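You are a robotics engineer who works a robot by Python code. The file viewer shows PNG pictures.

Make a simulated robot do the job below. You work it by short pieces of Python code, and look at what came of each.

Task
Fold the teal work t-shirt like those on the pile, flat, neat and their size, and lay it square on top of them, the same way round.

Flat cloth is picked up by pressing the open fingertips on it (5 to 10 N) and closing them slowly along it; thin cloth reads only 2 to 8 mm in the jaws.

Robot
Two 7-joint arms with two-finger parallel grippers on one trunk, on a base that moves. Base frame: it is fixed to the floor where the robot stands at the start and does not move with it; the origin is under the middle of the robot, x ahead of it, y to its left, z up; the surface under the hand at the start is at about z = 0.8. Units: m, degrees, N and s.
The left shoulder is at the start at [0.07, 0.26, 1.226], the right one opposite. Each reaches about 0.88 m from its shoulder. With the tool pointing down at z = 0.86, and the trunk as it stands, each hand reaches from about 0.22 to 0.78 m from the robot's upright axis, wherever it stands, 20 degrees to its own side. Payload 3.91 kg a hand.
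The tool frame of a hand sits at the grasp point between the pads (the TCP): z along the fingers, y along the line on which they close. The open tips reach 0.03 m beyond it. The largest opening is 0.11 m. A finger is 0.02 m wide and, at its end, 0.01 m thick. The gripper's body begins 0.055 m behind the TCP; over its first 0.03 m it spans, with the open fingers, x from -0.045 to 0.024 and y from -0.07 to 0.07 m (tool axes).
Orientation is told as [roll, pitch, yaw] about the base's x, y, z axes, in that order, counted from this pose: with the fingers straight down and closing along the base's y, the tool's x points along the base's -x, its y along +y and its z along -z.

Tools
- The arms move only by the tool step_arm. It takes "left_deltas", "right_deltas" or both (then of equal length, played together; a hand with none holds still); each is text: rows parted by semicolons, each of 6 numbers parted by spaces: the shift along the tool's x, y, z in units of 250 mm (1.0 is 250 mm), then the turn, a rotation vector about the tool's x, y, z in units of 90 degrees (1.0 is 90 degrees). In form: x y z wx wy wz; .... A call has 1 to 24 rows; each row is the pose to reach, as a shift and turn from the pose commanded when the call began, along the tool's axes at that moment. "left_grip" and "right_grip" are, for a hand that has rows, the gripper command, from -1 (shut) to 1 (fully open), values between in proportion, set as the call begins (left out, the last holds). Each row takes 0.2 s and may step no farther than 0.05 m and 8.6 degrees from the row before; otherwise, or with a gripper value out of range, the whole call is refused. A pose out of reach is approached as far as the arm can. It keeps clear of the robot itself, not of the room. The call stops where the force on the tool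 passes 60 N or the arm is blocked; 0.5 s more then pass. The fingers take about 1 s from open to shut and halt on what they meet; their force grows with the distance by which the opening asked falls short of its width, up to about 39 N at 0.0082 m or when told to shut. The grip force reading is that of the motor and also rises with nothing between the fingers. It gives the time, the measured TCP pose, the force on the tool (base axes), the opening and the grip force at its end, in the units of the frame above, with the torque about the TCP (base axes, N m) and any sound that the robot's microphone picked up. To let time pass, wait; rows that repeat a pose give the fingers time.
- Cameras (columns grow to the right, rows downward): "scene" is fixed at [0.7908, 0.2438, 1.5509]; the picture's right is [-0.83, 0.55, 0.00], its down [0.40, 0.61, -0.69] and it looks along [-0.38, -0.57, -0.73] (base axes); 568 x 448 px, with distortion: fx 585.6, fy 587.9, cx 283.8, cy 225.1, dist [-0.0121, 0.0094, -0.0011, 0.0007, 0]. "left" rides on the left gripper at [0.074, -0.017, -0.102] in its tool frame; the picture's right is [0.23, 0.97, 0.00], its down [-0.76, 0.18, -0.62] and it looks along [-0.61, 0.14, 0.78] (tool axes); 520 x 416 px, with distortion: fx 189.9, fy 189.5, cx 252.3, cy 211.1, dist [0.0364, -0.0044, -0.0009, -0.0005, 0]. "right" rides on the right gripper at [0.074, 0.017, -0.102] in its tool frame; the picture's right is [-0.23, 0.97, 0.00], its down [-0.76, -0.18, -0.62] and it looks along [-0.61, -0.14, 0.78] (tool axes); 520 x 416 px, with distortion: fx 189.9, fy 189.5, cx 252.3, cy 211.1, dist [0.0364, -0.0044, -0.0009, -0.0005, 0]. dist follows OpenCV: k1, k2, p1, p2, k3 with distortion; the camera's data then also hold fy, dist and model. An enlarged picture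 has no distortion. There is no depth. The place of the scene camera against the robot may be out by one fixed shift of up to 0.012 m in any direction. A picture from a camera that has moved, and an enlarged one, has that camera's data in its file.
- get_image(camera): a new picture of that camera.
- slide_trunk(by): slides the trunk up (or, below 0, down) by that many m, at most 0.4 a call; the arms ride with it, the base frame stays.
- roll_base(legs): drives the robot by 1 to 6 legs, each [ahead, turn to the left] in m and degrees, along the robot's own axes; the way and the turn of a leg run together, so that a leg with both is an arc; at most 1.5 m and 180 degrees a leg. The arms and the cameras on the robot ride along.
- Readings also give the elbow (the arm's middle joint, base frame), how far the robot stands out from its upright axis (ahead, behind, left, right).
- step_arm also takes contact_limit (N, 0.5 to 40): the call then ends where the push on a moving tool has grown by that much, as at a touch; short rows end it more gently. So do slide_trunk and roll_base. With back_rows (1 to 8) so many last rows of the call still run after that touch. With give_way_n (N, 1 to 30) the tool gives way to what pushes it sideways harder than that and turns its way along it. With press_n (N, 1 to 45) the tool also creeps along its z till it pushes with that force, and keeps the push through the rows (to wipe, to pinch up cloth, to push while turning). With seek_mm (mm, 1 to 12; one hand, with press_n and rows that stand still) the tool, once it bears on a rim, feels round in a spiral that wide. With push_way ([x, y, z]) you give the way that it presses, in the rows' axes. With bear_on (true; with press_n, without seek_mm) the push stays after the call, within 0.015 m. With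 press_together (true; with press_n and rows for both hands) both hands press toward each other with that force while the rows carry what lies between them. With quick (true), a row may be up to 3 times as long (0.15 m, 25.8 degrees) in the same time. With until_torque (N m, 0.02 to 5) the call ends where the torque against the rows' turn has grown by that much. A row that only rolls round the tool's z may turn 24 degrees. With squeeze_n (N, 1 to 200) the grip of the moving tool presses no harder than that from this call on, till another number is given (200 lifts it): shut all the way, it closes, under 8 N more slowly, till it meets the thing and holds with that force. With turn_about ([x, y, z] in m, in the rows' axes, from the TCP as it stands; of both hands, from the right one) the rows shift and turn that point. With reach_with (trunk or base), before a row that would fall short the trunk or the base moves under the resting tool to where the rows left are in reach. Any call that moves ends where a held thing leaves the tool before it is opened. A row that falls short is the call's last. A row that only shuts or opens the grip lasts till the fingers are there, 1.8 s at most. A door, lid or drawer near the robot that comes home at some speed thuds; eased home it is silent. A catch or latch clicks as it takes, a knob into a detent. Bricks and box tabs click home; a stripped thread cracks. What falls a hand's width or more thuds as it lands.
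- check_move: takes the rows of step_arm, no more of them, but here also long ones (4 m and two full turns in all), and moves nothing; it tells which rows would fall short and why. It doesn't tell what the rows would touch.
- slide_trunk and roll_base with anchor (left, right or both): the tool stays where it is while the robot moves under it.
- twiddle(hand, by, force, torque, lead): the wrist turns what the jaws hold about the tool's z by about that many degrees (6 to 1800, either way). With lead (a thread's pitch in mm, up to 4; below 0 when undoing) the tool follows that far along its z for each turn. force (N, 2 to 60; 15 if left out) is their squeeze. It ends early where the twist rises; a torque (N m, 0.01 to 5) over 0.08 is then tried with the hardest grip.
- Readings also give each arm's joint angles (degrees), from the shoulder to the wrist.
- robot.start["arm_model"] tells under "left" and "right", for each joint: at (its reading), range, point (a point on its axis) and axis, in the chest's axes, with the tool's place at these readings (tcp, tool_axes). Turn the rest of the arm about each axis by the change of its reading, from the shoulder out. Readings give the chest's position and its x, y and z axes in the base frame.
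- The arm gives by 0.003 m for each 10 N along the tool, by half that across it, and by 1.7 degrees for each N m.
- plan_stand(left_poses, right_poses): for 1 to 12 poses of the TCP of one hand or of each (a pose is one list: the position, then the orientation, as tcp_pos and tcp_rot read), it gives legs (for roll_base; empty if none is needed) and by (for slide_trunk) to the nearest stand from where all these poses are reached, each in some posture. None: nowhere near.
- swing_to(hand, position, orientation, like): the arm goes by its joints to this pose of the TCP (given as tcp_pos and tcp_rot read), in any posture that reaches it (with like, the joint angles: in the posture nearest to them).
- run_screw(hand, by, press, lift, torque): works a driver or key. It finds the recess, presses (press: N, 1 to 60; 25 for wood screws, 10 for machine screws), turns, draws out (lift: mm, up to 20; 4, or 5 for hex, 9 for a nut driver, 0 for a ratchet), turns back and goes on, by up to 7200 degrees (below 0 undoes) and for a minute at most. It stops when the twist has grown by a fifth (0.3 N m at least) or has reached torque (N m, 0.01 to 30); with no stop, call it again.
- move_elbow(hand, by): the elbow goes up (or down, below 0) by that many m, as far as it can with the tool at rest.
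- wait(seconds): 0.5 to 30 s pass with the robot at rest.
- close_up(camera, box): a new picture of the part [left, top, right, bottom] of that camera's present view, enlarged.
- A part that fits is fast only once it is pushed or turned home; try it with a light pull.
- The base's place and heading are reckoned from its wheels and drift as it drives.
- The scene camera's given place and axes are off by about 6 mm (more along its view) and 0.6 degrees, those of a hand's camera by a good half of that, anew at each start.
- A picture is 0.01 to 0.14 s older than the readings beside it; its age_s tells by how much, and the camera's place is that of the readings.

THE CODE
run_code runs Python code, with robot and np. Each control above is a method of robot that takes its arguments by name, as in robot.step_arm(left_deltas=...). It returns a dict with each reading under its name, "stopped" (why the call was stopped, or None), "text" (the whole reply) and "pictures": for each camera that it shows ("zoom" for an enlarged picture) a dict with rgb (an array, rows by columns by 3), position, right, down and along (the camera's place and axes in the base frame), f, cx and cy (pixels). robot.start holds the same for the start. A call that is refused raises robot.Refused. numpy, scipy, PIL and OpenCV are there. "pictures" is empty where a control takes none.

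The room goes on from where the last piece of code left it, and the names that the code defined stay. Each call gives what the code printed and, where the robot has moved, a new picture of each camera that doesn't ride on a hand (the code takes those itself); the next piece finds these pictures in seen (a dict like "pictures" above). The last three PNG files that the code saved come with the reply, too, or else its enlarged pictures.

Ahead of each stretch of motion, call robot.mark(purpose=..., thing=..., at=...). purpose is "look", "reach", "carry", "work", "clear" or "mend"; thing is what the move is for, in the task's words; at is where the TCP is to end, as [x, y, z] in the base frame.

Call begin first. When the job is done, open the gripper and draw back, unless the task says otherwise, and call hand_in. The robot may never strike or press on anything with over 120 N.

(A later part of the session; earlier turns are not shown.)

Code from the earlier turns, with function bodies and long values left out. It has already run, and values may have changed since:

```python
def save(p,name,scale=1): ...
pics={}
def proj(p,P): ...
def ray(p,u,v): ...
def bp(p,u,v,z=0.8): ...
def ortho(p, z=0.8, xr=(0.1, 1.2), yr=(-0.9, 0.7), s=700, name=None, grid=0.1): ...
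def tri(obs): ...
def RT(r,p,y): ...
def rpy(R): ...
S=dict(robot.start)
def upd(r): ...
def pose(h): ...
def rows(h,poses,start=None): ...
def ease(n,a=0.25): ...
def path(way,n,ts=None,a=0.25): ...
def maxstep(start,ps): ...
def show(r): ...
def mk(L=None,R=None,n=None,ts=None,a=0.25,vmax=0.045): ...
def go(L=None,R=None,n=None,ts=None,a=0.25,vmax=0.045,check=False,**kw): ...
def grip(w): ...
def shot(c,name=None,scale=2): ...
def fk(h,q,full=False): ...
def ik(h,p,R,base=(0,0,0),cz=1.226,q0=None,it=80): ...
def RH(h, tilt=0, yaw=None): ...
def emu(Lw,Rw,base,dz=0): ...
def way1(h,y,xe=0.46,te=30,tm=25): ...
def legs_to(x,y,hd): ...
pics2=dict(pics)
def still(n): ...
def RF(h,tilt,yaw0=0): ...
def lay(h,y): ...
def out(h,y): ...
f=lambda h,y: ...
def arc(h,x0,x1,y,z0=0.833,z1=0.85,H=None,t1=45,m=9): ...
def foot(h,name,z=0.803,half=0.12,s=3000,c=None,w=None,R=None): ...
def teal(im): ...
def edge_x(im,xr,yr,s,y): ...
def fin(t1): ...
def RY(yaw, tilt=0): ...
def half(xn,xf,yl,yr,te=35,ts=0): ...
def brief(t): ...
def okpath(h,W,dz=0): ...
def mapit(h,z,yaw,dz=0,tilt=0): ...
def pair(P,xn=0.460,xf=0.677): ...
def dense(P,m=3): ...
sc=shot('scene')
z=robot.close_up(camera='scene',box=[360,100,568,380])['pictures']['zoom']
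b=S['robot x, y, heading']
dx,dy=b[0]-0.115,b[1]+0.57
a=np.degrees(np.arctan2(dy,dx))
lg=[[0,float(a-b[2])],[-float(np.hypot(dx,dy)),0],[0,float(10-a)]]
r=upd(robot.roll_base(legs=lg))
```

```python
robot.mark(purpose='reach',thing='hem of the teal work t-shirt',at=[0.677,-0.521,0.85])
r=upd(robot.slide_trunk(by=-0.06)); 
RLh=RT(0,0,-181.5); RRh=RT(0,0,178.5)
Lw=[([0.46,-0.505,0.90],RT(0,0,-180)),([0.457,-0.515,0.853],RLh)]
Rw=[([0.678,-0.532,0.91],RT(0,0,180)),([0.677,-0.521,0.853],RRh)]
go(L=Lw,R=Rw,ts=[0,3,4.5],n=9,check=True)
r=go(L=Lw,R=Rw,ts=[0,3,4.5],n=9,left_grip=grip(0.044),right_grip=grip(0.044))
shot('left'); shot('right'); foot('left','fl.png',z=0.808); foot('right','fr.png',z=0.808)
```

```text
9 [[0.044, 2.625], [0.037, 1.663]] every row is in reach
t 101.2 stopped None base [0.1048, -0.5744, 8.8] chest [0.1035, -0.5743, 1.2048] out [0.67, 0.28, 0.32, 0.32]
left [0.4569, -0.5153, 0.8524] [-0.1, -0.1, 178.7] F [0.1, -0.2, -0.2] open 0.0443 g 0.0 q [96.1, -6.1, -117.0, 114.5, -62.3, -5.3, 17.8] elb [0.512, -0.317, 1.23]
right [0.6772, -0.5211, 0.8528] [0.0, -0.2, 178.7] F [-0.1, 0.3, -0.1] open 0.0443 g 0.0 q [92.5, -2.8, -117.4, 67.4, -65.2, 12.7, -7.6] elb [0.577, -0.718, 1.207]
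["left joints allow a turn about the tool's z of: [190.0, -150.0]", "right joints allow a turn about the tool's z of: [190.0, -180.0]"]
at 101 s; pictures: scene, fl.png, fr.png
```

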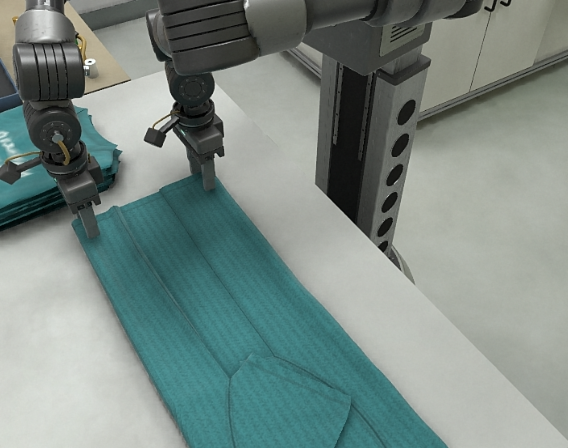

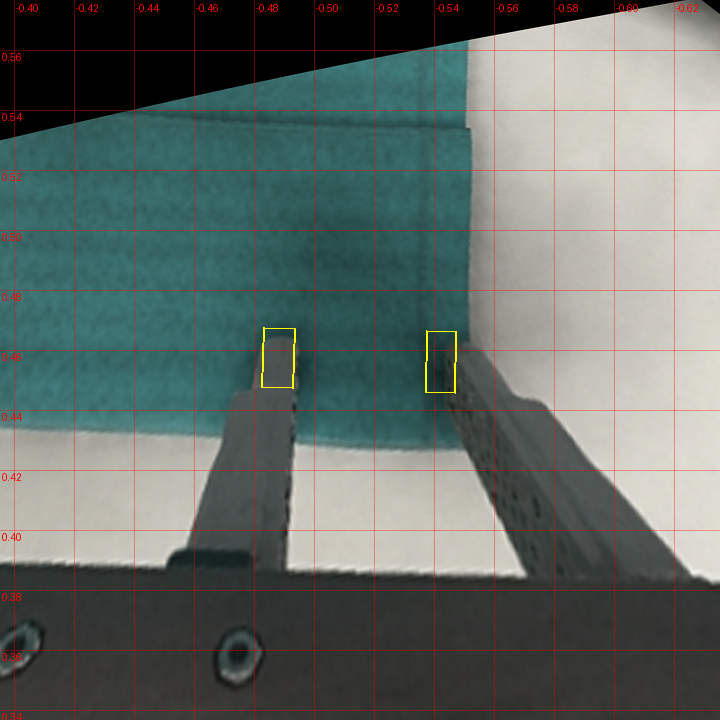

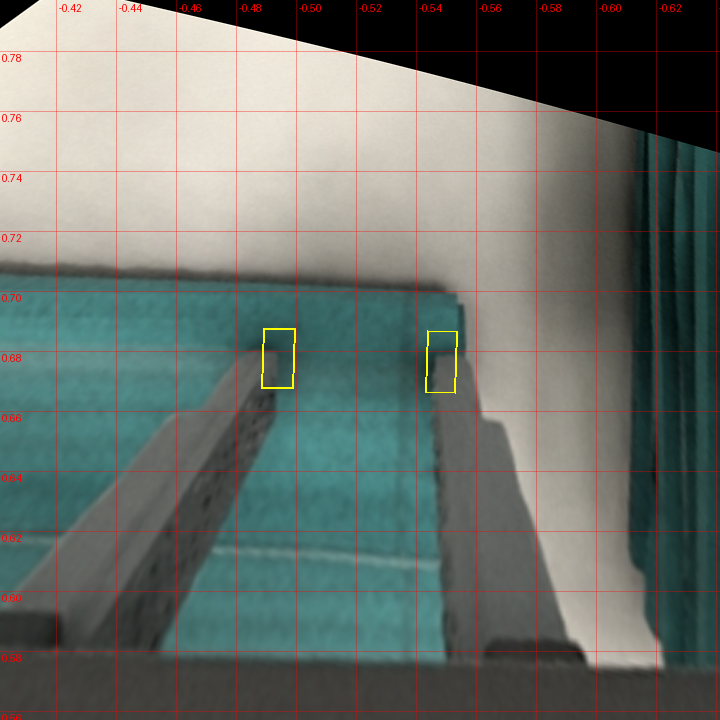

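```python
robot.mark(purpose='work',thing='hem of the teal work t-shirt',at=[0.677,-0.521,0.835])
dn='0 0 0.016 0 0 0; 0 0 0.032 0 0 0; '+'; '.join(['0 0 0.036 0 0 0']*4)
r=upd(robot.step_arm(left_deltas=dn,right_deltas=dn,press_n=8)); show(r)
if abs(r['left_force'][2])>5 and abs(r['right_force'][2])>5:
    r=upd(robot.step_arm(left_deltas=still(3),right_deltas=still(3),press_n=8,left_grip=-1,right_grip=-1,squeeze_n=7.5)); show(r)
shot('left','left.png'); shot('right','right.png'); zs=robot.close_up(camera='scene',box=[50,140,250,300])['pictures']['zoom']; save(zs,'za.png',1.5)
```

```text
t 102.7 stopped None base [0.1048, -0.5744, 8.8] chest [0.1023, -0.5741, 1.2049] out [0.67, 0.28, 0.32, 0.32]
left [0.4572, -0.5149, 0.8355] [0.0, -0.1, 178.7] F [0.2, 0.8, 7.1] open 0.0443 g 0.1 q [93.8, -6.2, -118.5, 112.7, -61.6, -7.1, 16.2] elb [0.513, -0.318, 1.215]
right [0.6772, -0.5206, 0.8352] [0.0, 0.0, 178.7] F [-1.8, 0.6, 7.0] open 0.0442 g 0.1 q [90.5, -3.4, -118.4, 65.4, -64.0, 12.0, -8.5] elb [0.576, -0.715, 1.194]
["left joints allow a turn about the tool's z of: [190.0, -160.0]", "right joints allow a turn about the tool's z of: [190.0, -180.0]"]
t 106.7 stopped None base [0.1048, -0.5744, 8.8] chest [0.1022, -0.574, 1.2048] out [0.67, 0.28, 0.32, 0.32]
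left [0.4572, -0.5155, 0.8358] [-0.1, -0.1, 178.4] F [0.1, -0.1, 7.9] open 0.0144 g 5.1 q [93.9, -6.4, -118.4, 112.6, -61.8, -6.9, 15.9] elb [0.513, -0.319, 1.215]
right [0.6775, -0.5204, 0.8347] [0.0, 0.0, 178.6] F [-0.8, 1.1, 8.0] open 0.0042 g 8.8 q [90.4, -3.5, -118.3, 65.2, -64.0, 11.9, -8.6] elb [0.576, -0.715, 1.193]
["left joints allow a turn about the tool's z of: [190.0, -160.0]", "right joints allow a turn about the tool's z of: [190.0, -180.0]"]
at 107 s; pictures: scene, left.png, right.png, za.png
```

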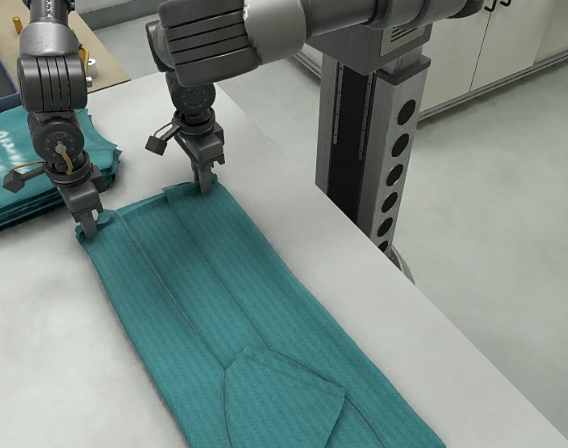

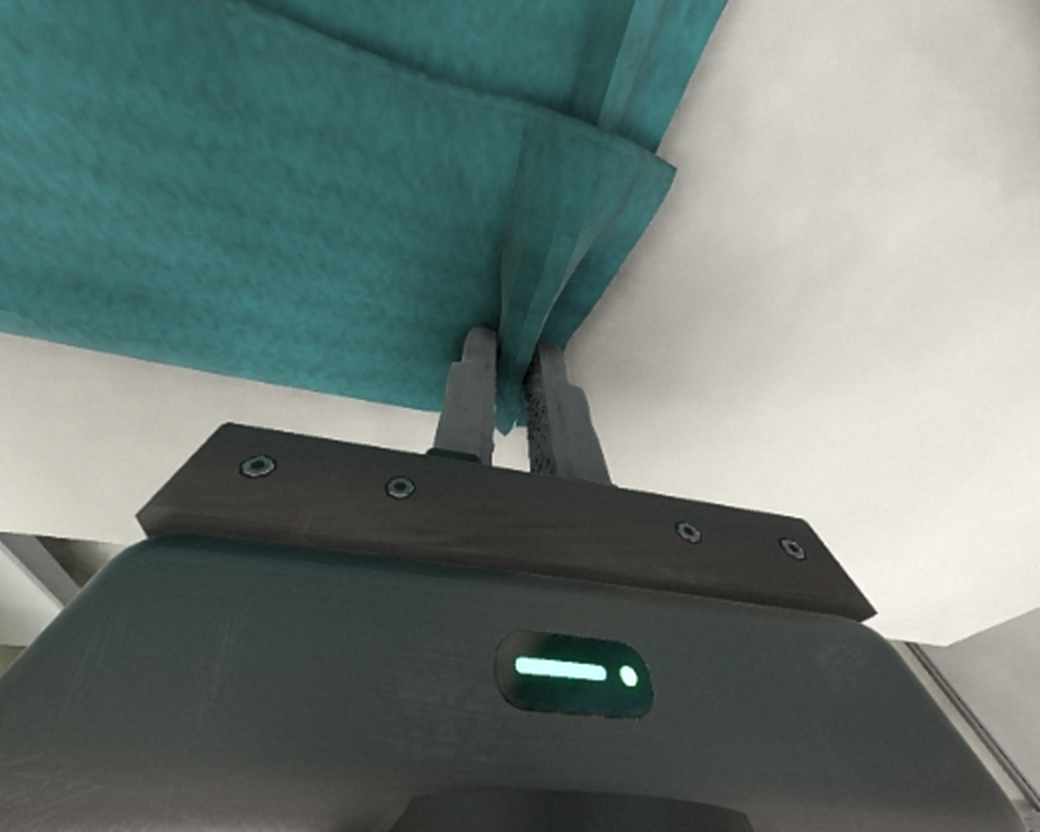

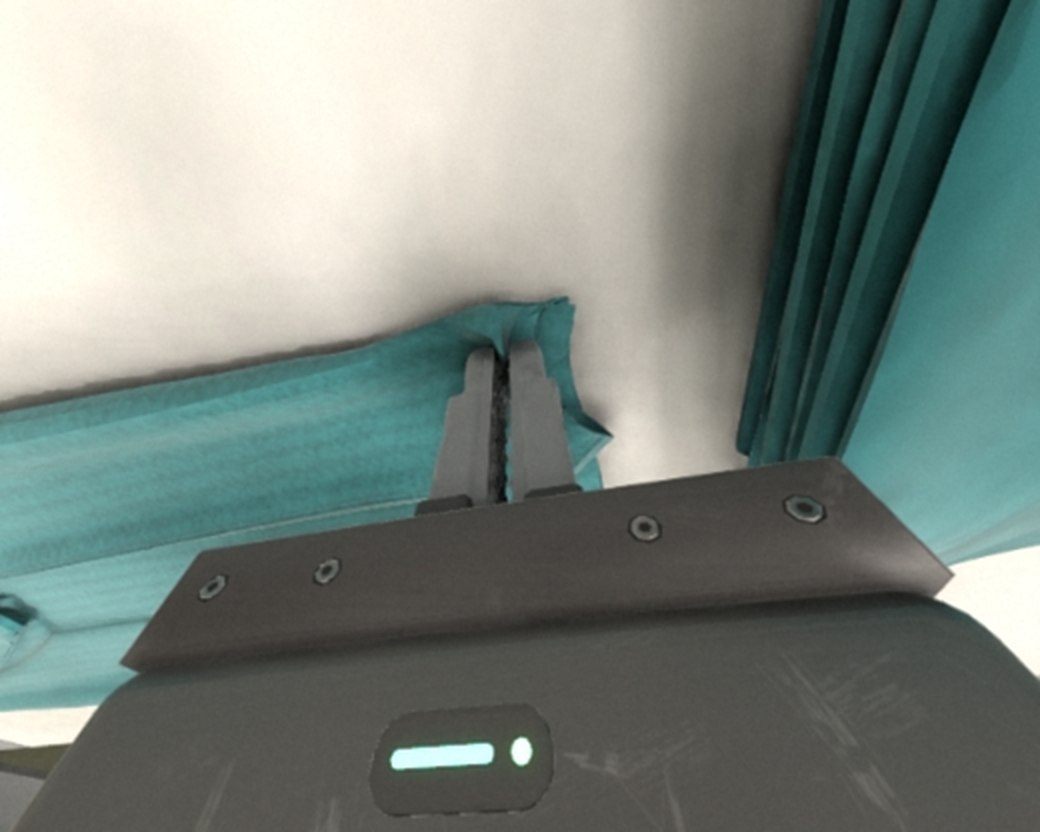

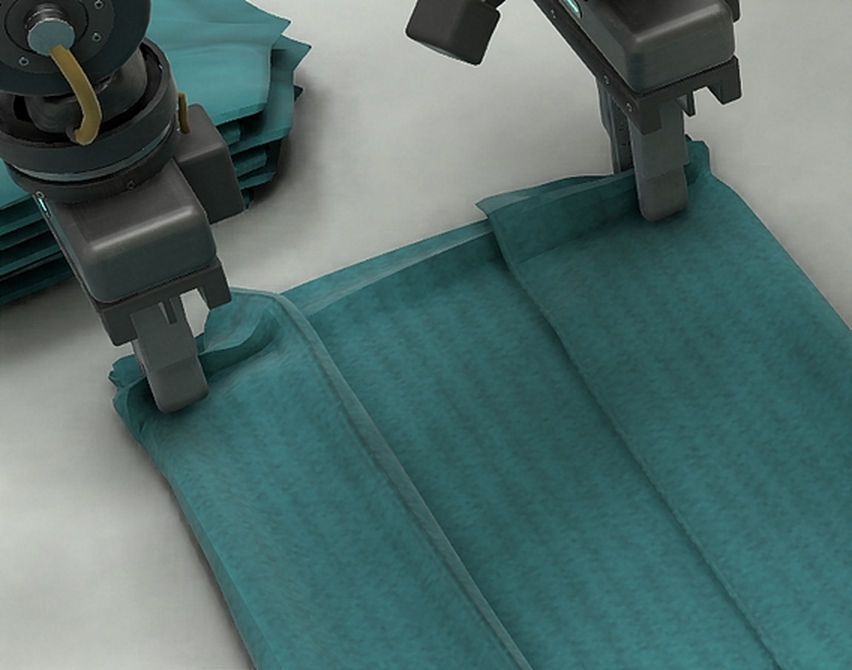

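```python
pl,Rl=pose('left');pr,Rr=pose('right')
zs_=[0.001,0.003,0.005,0.012,0.025,0.038,0.045]
Lp=[(pl+[0,-0.1*z,z],Rl) for z in zs_];Rp=[(pr+[0,-0.1*z,z],Rr) for z in zs_]
robot.mark(purpose='work',thing='fold the teal work t-shirt in half',at=[0.677,-0.525,0.878])
r=upd(robot.step_arm(left_deltas=rows('left',Lp),right_deltas=rows('right',Rp),left_grip=-1,right_grip=-1,squeeze_n=25)); show(r)
z=robot.close_up(camera='right',box=[170,110,340,260])['pictures']['zoom']; save(z,'zb.png',1.5)
shot('left','left.png');zs=robot.close_up(camera='scene',box=[50,140,250,300])['pictures']['zoom']; save(zs,'za.png',1.5)
```

```text
t 108.8 stopped None base [0.1048, -0.5744, 8.8] chest [0.1037, -0.574, 1.2047] out [0.67, 0.28, 0.32, 0.32]
left [0.4574, -0.5188, 0.8778] [0.0, 0.0, 178.2] F [0.1, 0.1, 0.0] open 0.0074 g 23.3 q [98.7, -5.8, -114.0, 116.2, -63.8, -2.7, 19.1] elb [0.51, -0.316, 1.249]
right [0.6774, -0.5249, 0.8757] [-0.1, 0.1, 178.6] F [-0.2, 0.6, -0.3] open 0.0034 g 24.2 q [94.7, -1.3, -115.5, 70.2, -67.1, 12.8, -6.8] elb [0.58, -0.728, 1.222]
["left joints allow a turn about the tool's z of: [190.0, -150.0]", "right joints allow a turn about the tool's z of: [180.0, -180.0]"]
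at 109 s; pictures: scene, zb.png, left.png, za.png
```

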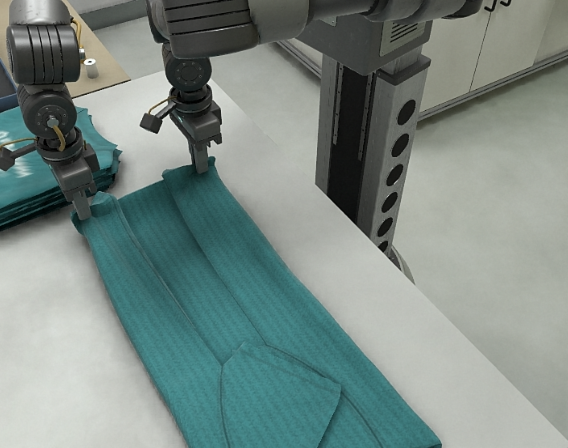

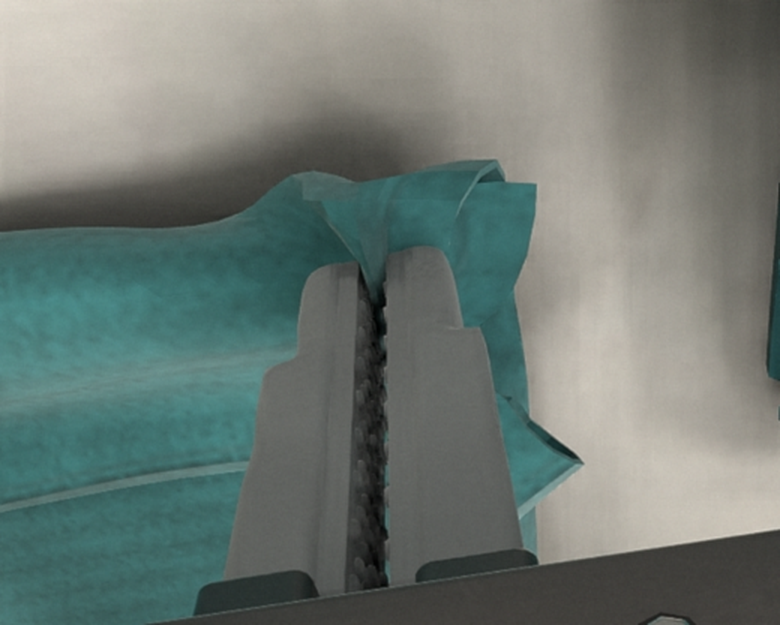

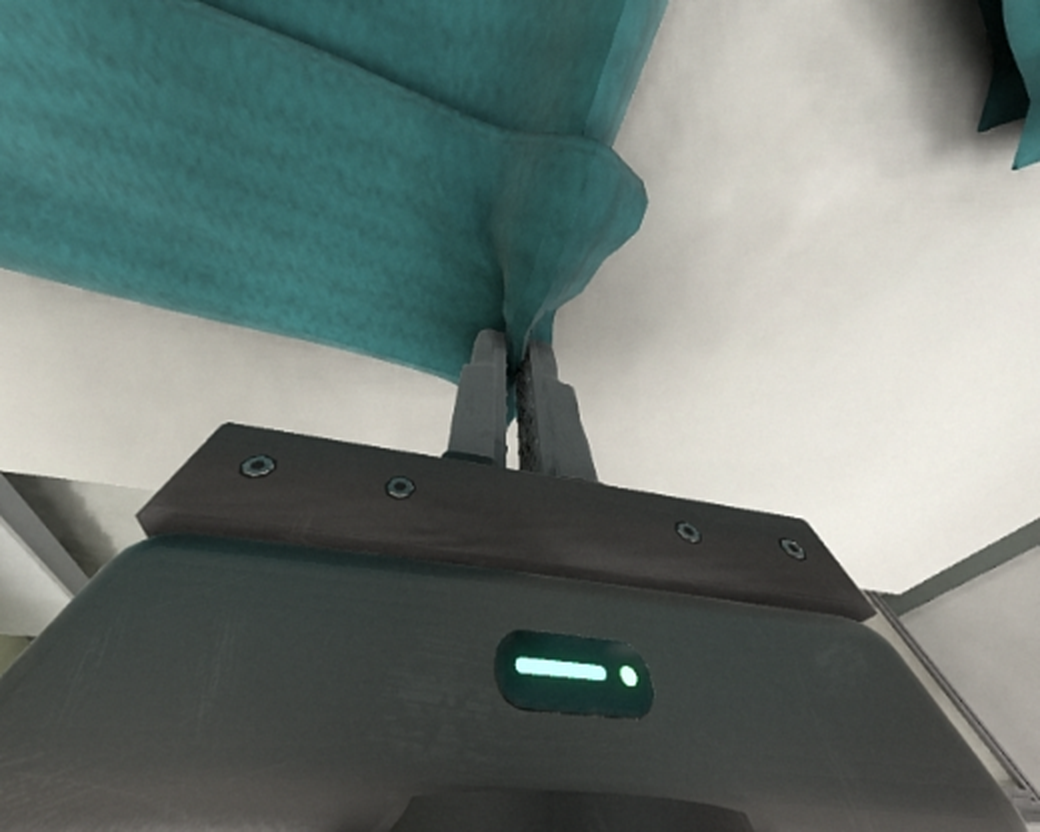

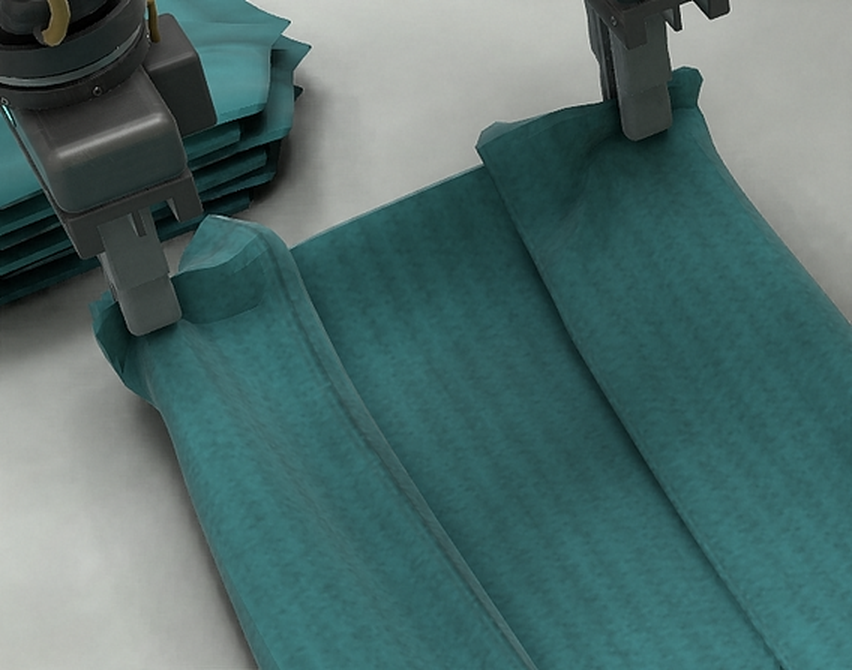

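```python
robot.mark(purpose='work',thing='fold the teal work t-shirt in half',at=[0.677,-0.575,1.26])
Lw=[([0.456,-0.545,1.02],RLh),([0.4545,-0.569,1.26],RLh)]
Rw=[([0.677,-0.551,1.02],RRh),([0.6765,-0.575,1.26],RRh)]
go(L=Lw,R=Rw,n=14,check=True)
r=go(L=Lw,R=Rw,n=14)
shot('left','left.png'); shot('right','right.png'); shot('scene')
ortho(pics['scene'],z=0.80,xr=(0.35,0.8),yr=(-0.62,0.05),s=1500,name='ob.png',grid=0.05)
```

```text
14 [[0.036, 0.075], [0.036, 0.043]] every row is in reach
t 112.4 stopped None base [0.1048, -0.5744, 8.8] chest [0.1036, -0.5742, 1.2046] out [0.66, 0.28, 0.32, 0.32]
left [0.4552, -0.57, 1.2605] [0.0, -0.1, 178.6] F [0.0, 0.2, -1.0] open 0.0074 g 24.0 q [147.0, -3.8, -95.4, 97.0, -68.9, 54.9, 8.9] elb [0.347, -0.331, 1.518]
right [0.6769, -0.575, 1.2609] [0.1, 0.0, 178.5] F [0.0, 0.3, -0.3] open 0.0034 g 23.7 q [141.3, -6.6, -137.7, 64.0, -70.2, 67.8, -20.3] elb [0.451, -0.719, 1.482]
["left joints allow a turn about the tool's z of: [210.0, -160.0]", "right joints allow a turn about the tool's z of: [200.0, -170.0]"]
at 113 s; pictures: scene, left.png, right.png, ob.png
```

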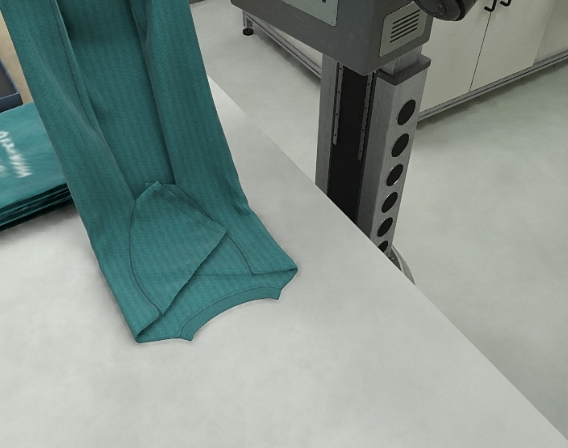

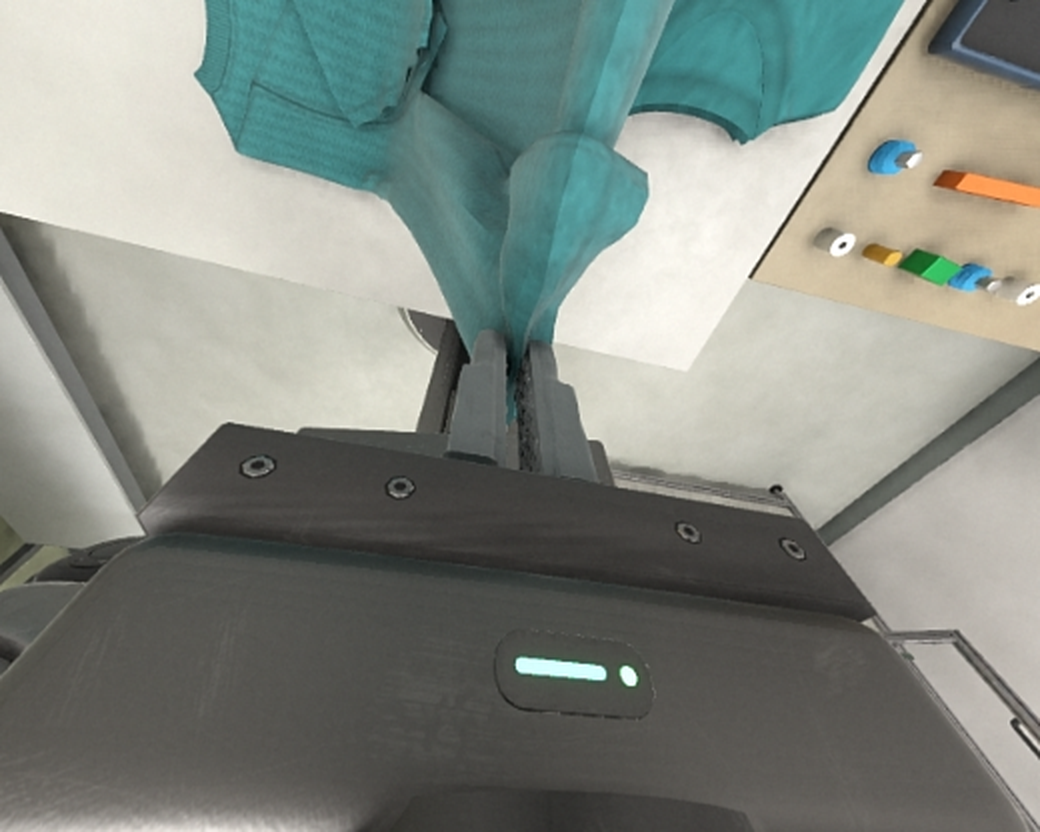

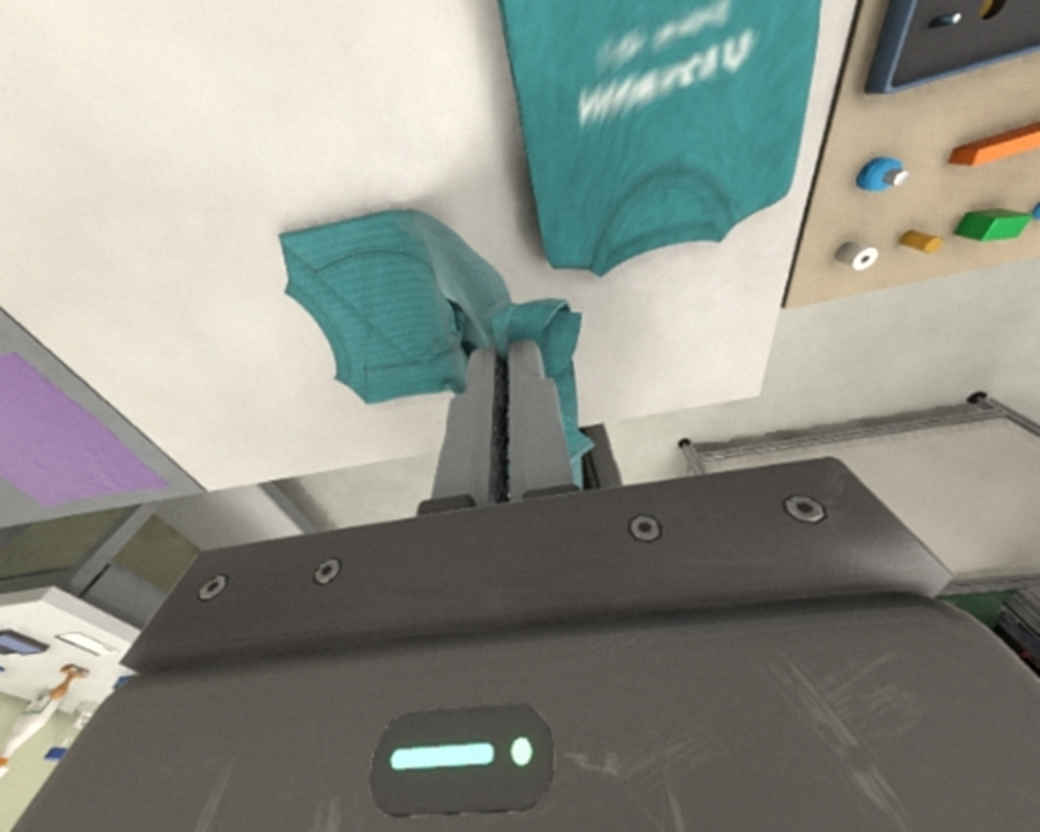

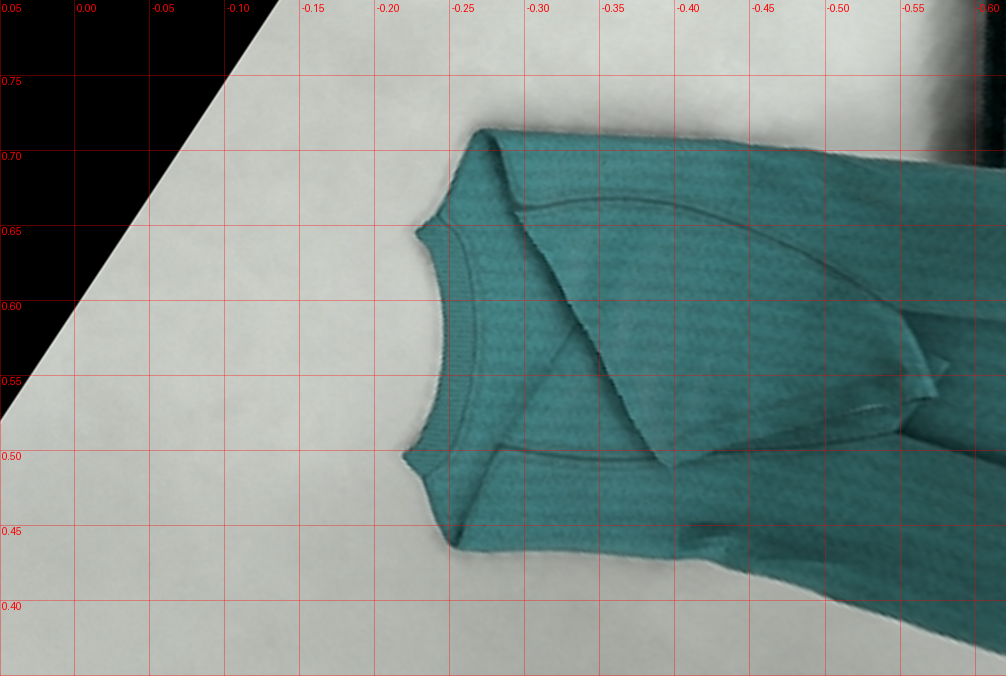

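```python
def xs(y): return 0.4545+0.025*(y+0.57),0.6765+0.025*(y+0.575)
def W2(P,t=0):
    return [([xs(y)[0],y,z],RLh) for y,z in P],[([xs(y)[1],y-0.006,z],RRh) for y,z in P]
Lw,Rw=W2([(-0.572,1.19),(-0.565,1.125),(-0.535,1.10)])
robot.mark(purpose='work',thing='fold the teal work t-shirt in half',at=[0.677,-0.541,1.10])
go(L=Lw,R=Rw,n=9,check=True)
r=go(L=Lw,R=Rw,n=9)
shot('left','left.png'); shot('right','right.png'); shot('scene')
ortho(pics['scene'],z=0.80,xr=(0.35,0.8),yr=(-0.62,0.05),s=1500,name='ob.png',grid=0.05)
```

```text
9 [[0.027, 0.051], [0.027, 0.036]] every row is in reach
t 115.2 stopped None base [0.1048, -0.5744, 8.8] chest [0.1034, -0.5749, 1.2054] out [0.67, 0.28, 0.32, 0.33]
left [0.4551, -0.5354, 1.0995] [0.0, 0.0, 178.7] F [-0.2, -0.2, 0.2] open 0.0074 g 23.8 q [128.4, -1.1, -98.7, 118.0, -62.2, 29.2, 23.5] elb [0.435, -0.299, 1.436]
right [0.6775, -0.5413, 1.0999] [0.1, 0.0, 178.5] F [-0.1, 0.2, -0.1] open 0.0034 g 22.9 q [124.2, -1.0, -123.0, 77.3, -64.9, 40.5, -2.6] elb [0.525, -0.74, 1.404]
["left joints allow a turn about the tool's z of: [200.0, -150.0]", "right joints allow a turn about the tool's z of: [180.0, -190.0]"]
at 116 s; pictures: scene, left.png, right.png, ob.png
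```

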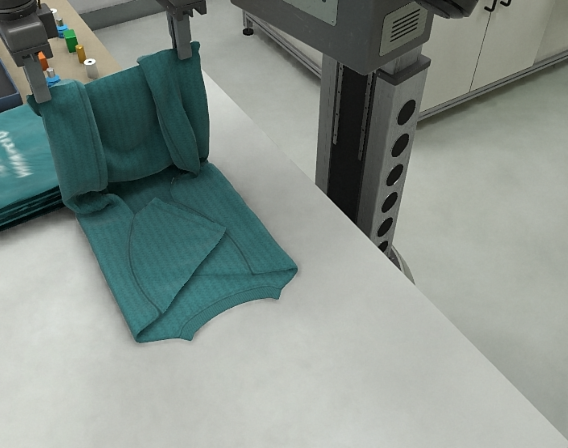

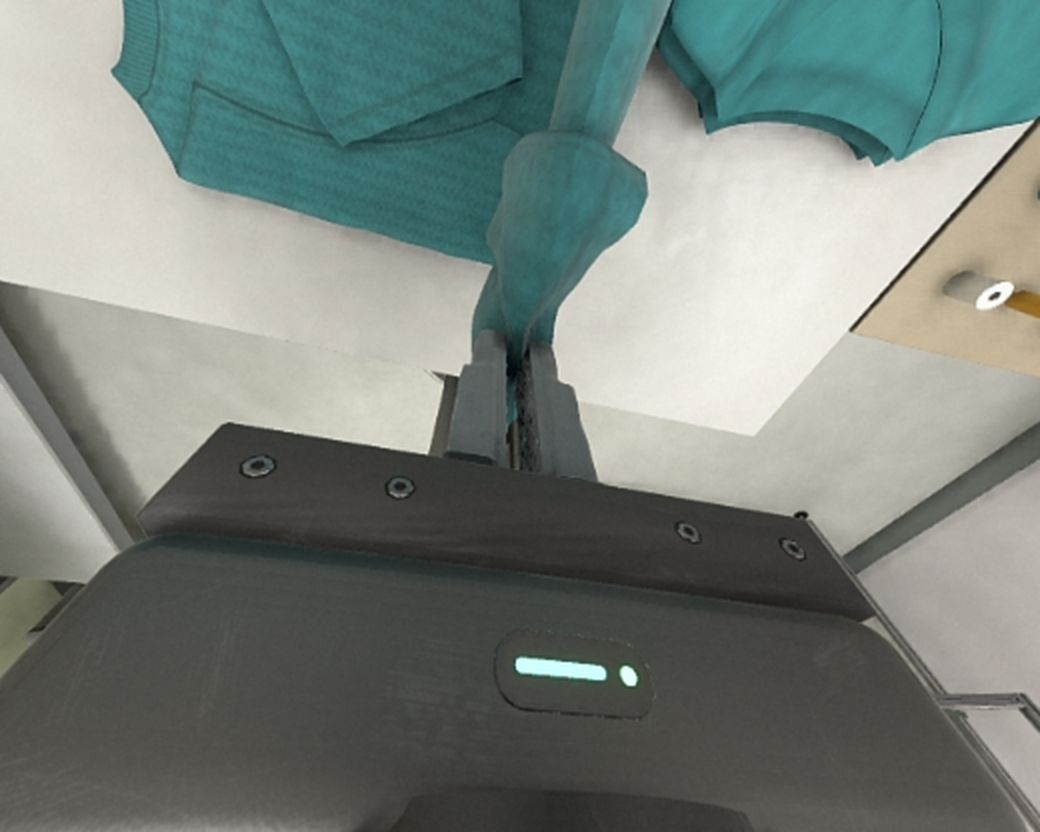

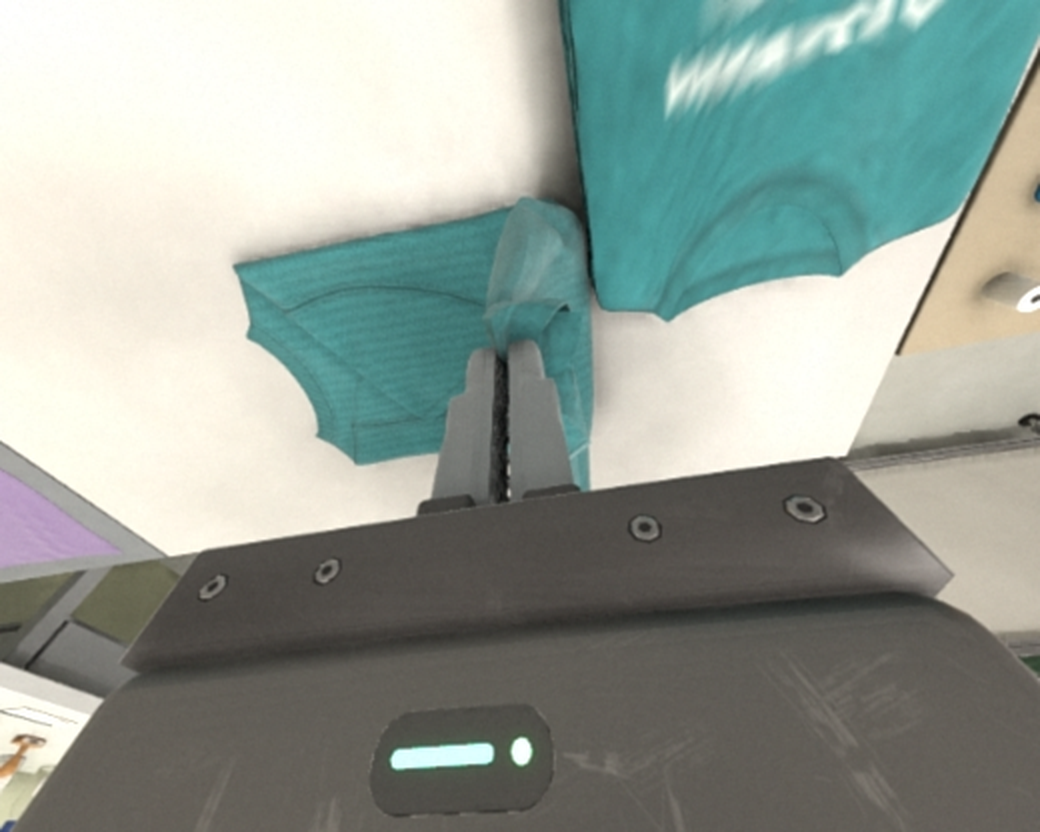

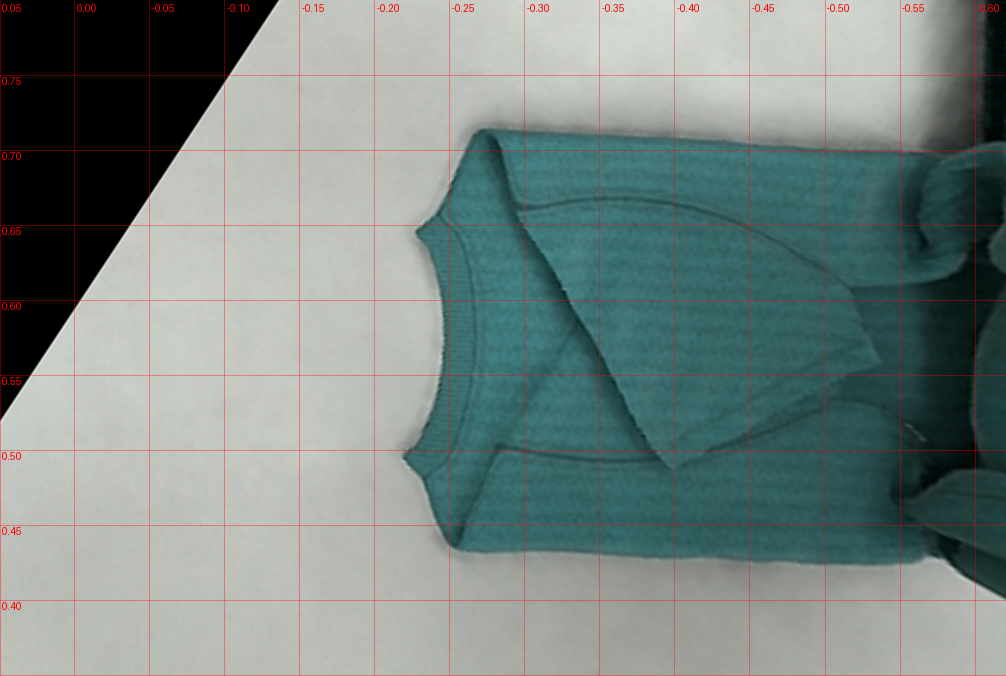

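```python
zs=robot.close_up(camera='scene',box=[10,30,260,260])['pictures']['zoom']; save(zs,'za.png',2)
zs=robot.close_up(camera='scene',box=[50,130,230,250])['pictures']['zoom']; save(zs,'zb.png',2)
zs=robot.close_up(camera='right',box=[200,80,340,220])['pictures']['zoom']; save(zs,'zc.png',1.5)
```

```text
at 116 s; pictures: za.png, zb.png, zc.png
```

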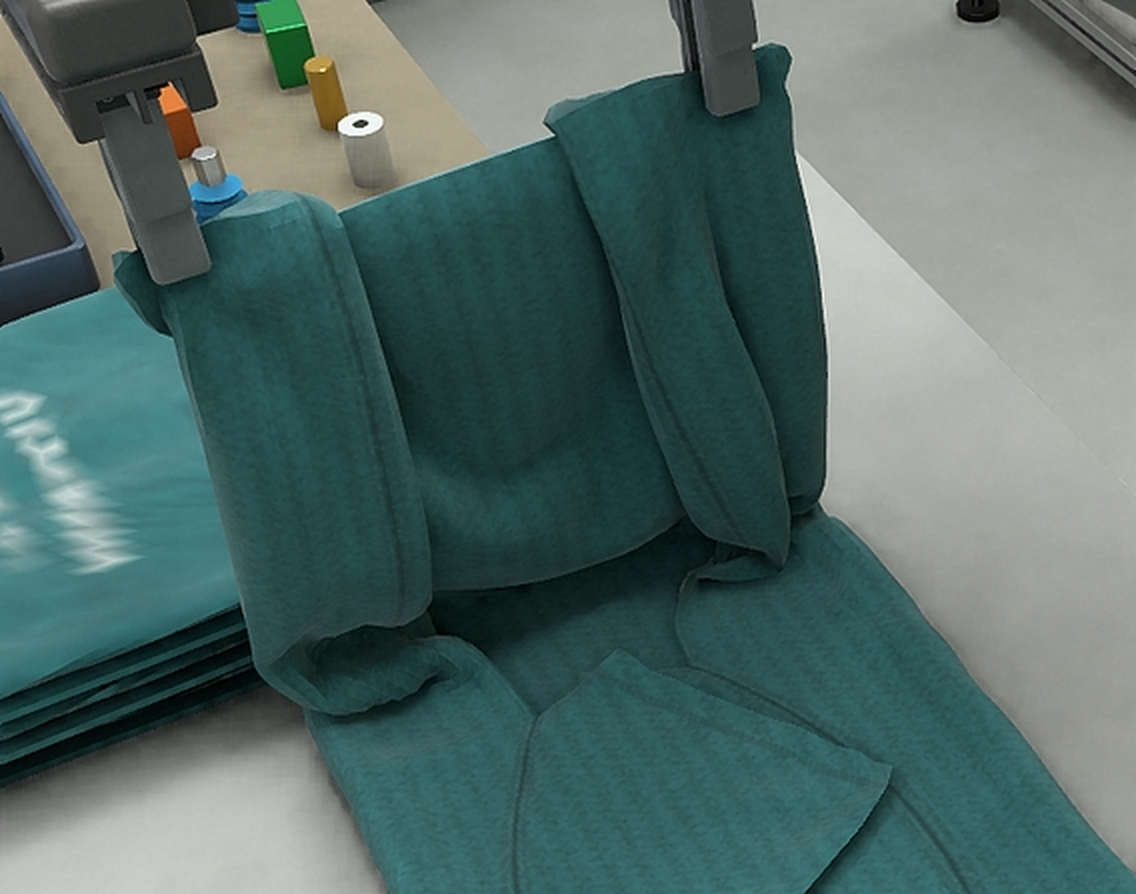

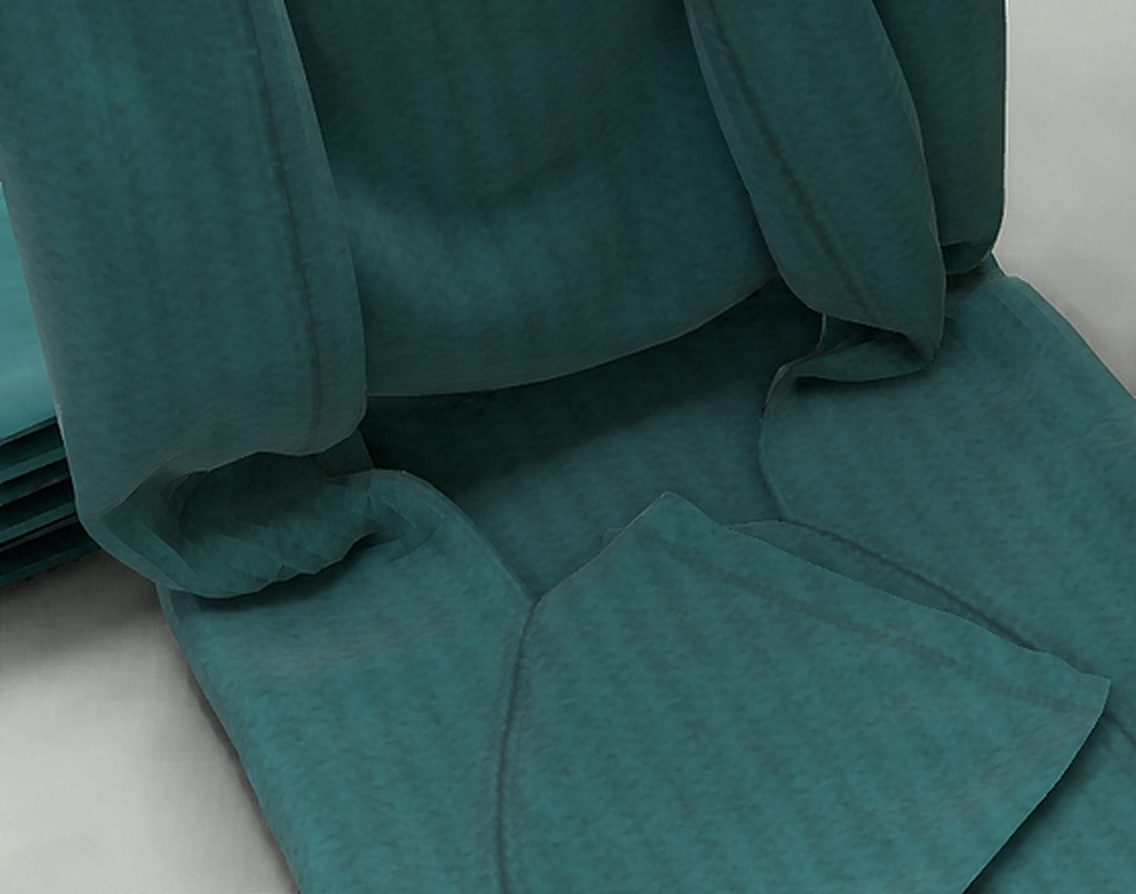

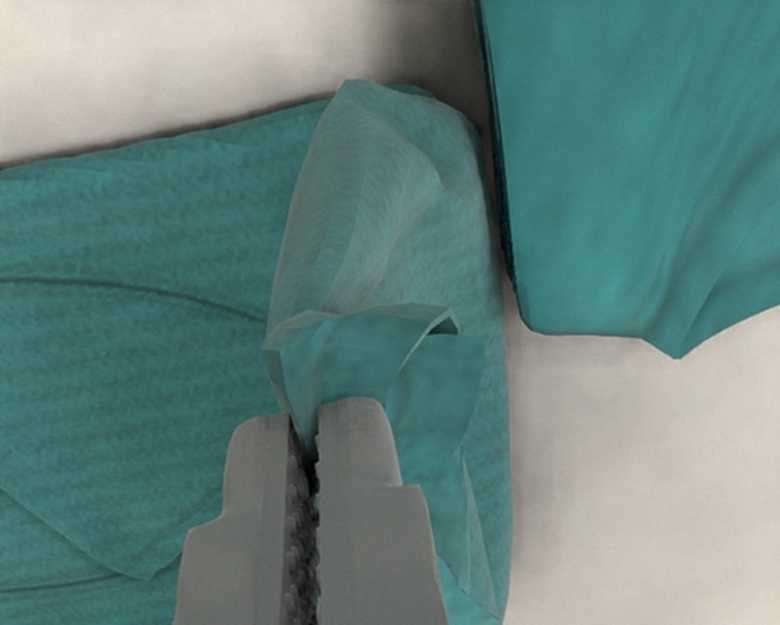

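```python
robot.mark(purpose='mend',thing='straighten the flaps of the teal work t-shirt',at=[0.684,-0.60,1.175])
Lw=[([0.452,-0.565,1.15],RLh),([0.450,-0.595,1.175],RLh)]
Rw=[([0.681,-0.571,1.15],RRh),([0.683,-0.601,1.175],RRh)]
go(L=Lw,R=Rw,n=6,check=True)
r=go(L=Lw,R=Rw,n=6)
zs=robot.close_up(camera='scene',box=[0,0,320,350])['pictures']['zoom']; save(zs,'za.png',2)
shot('right','right.png'); shot('scene')
ortho(pics['scene'],z=0.80,xr=(0.35,0.8),yr=(-0.62,0.05),s=1500,name='ob.png',grid=0.05)
```

```text
6 [[0.021, 0.073], [0.021, 0.037]] every row is in reach
t 117.6 stopped None base [0.1049, -0.5744, 8.8] chest [0.1035, -0.5738, 1.2055] out [0.66, 0.28, 0.32, 0.34]
left [0.4502, -0.5938, 1.1751] [0.0, 0.0, 178.7] F [0.3, -0.5, -0.8] open 0.0074 g 23.4 q [136.7, -7.5, -93.2, 104.6, -65.5, 41.7, 20.2] elb [0.398, -0.347, 1.475]
right [0.683, -0.6007, 1.1748] [0.1, 0.0, 178.5] F [-0.3, 0.5, -0.4] open 0.0034 g 23.8 q [133.2, 4.4, -126.6, 78.7, -68.1, 48.2, -10.5] elb [0.498, -0.782, 1.452]
["left joints allow a turn about the tool's z of: [210.0, -150.0]", "right joints allow a turn about the tool's z of: [190.0, -180.0]"]
at 118 s; pictures: scene, za.png, right.png, ob.png
```

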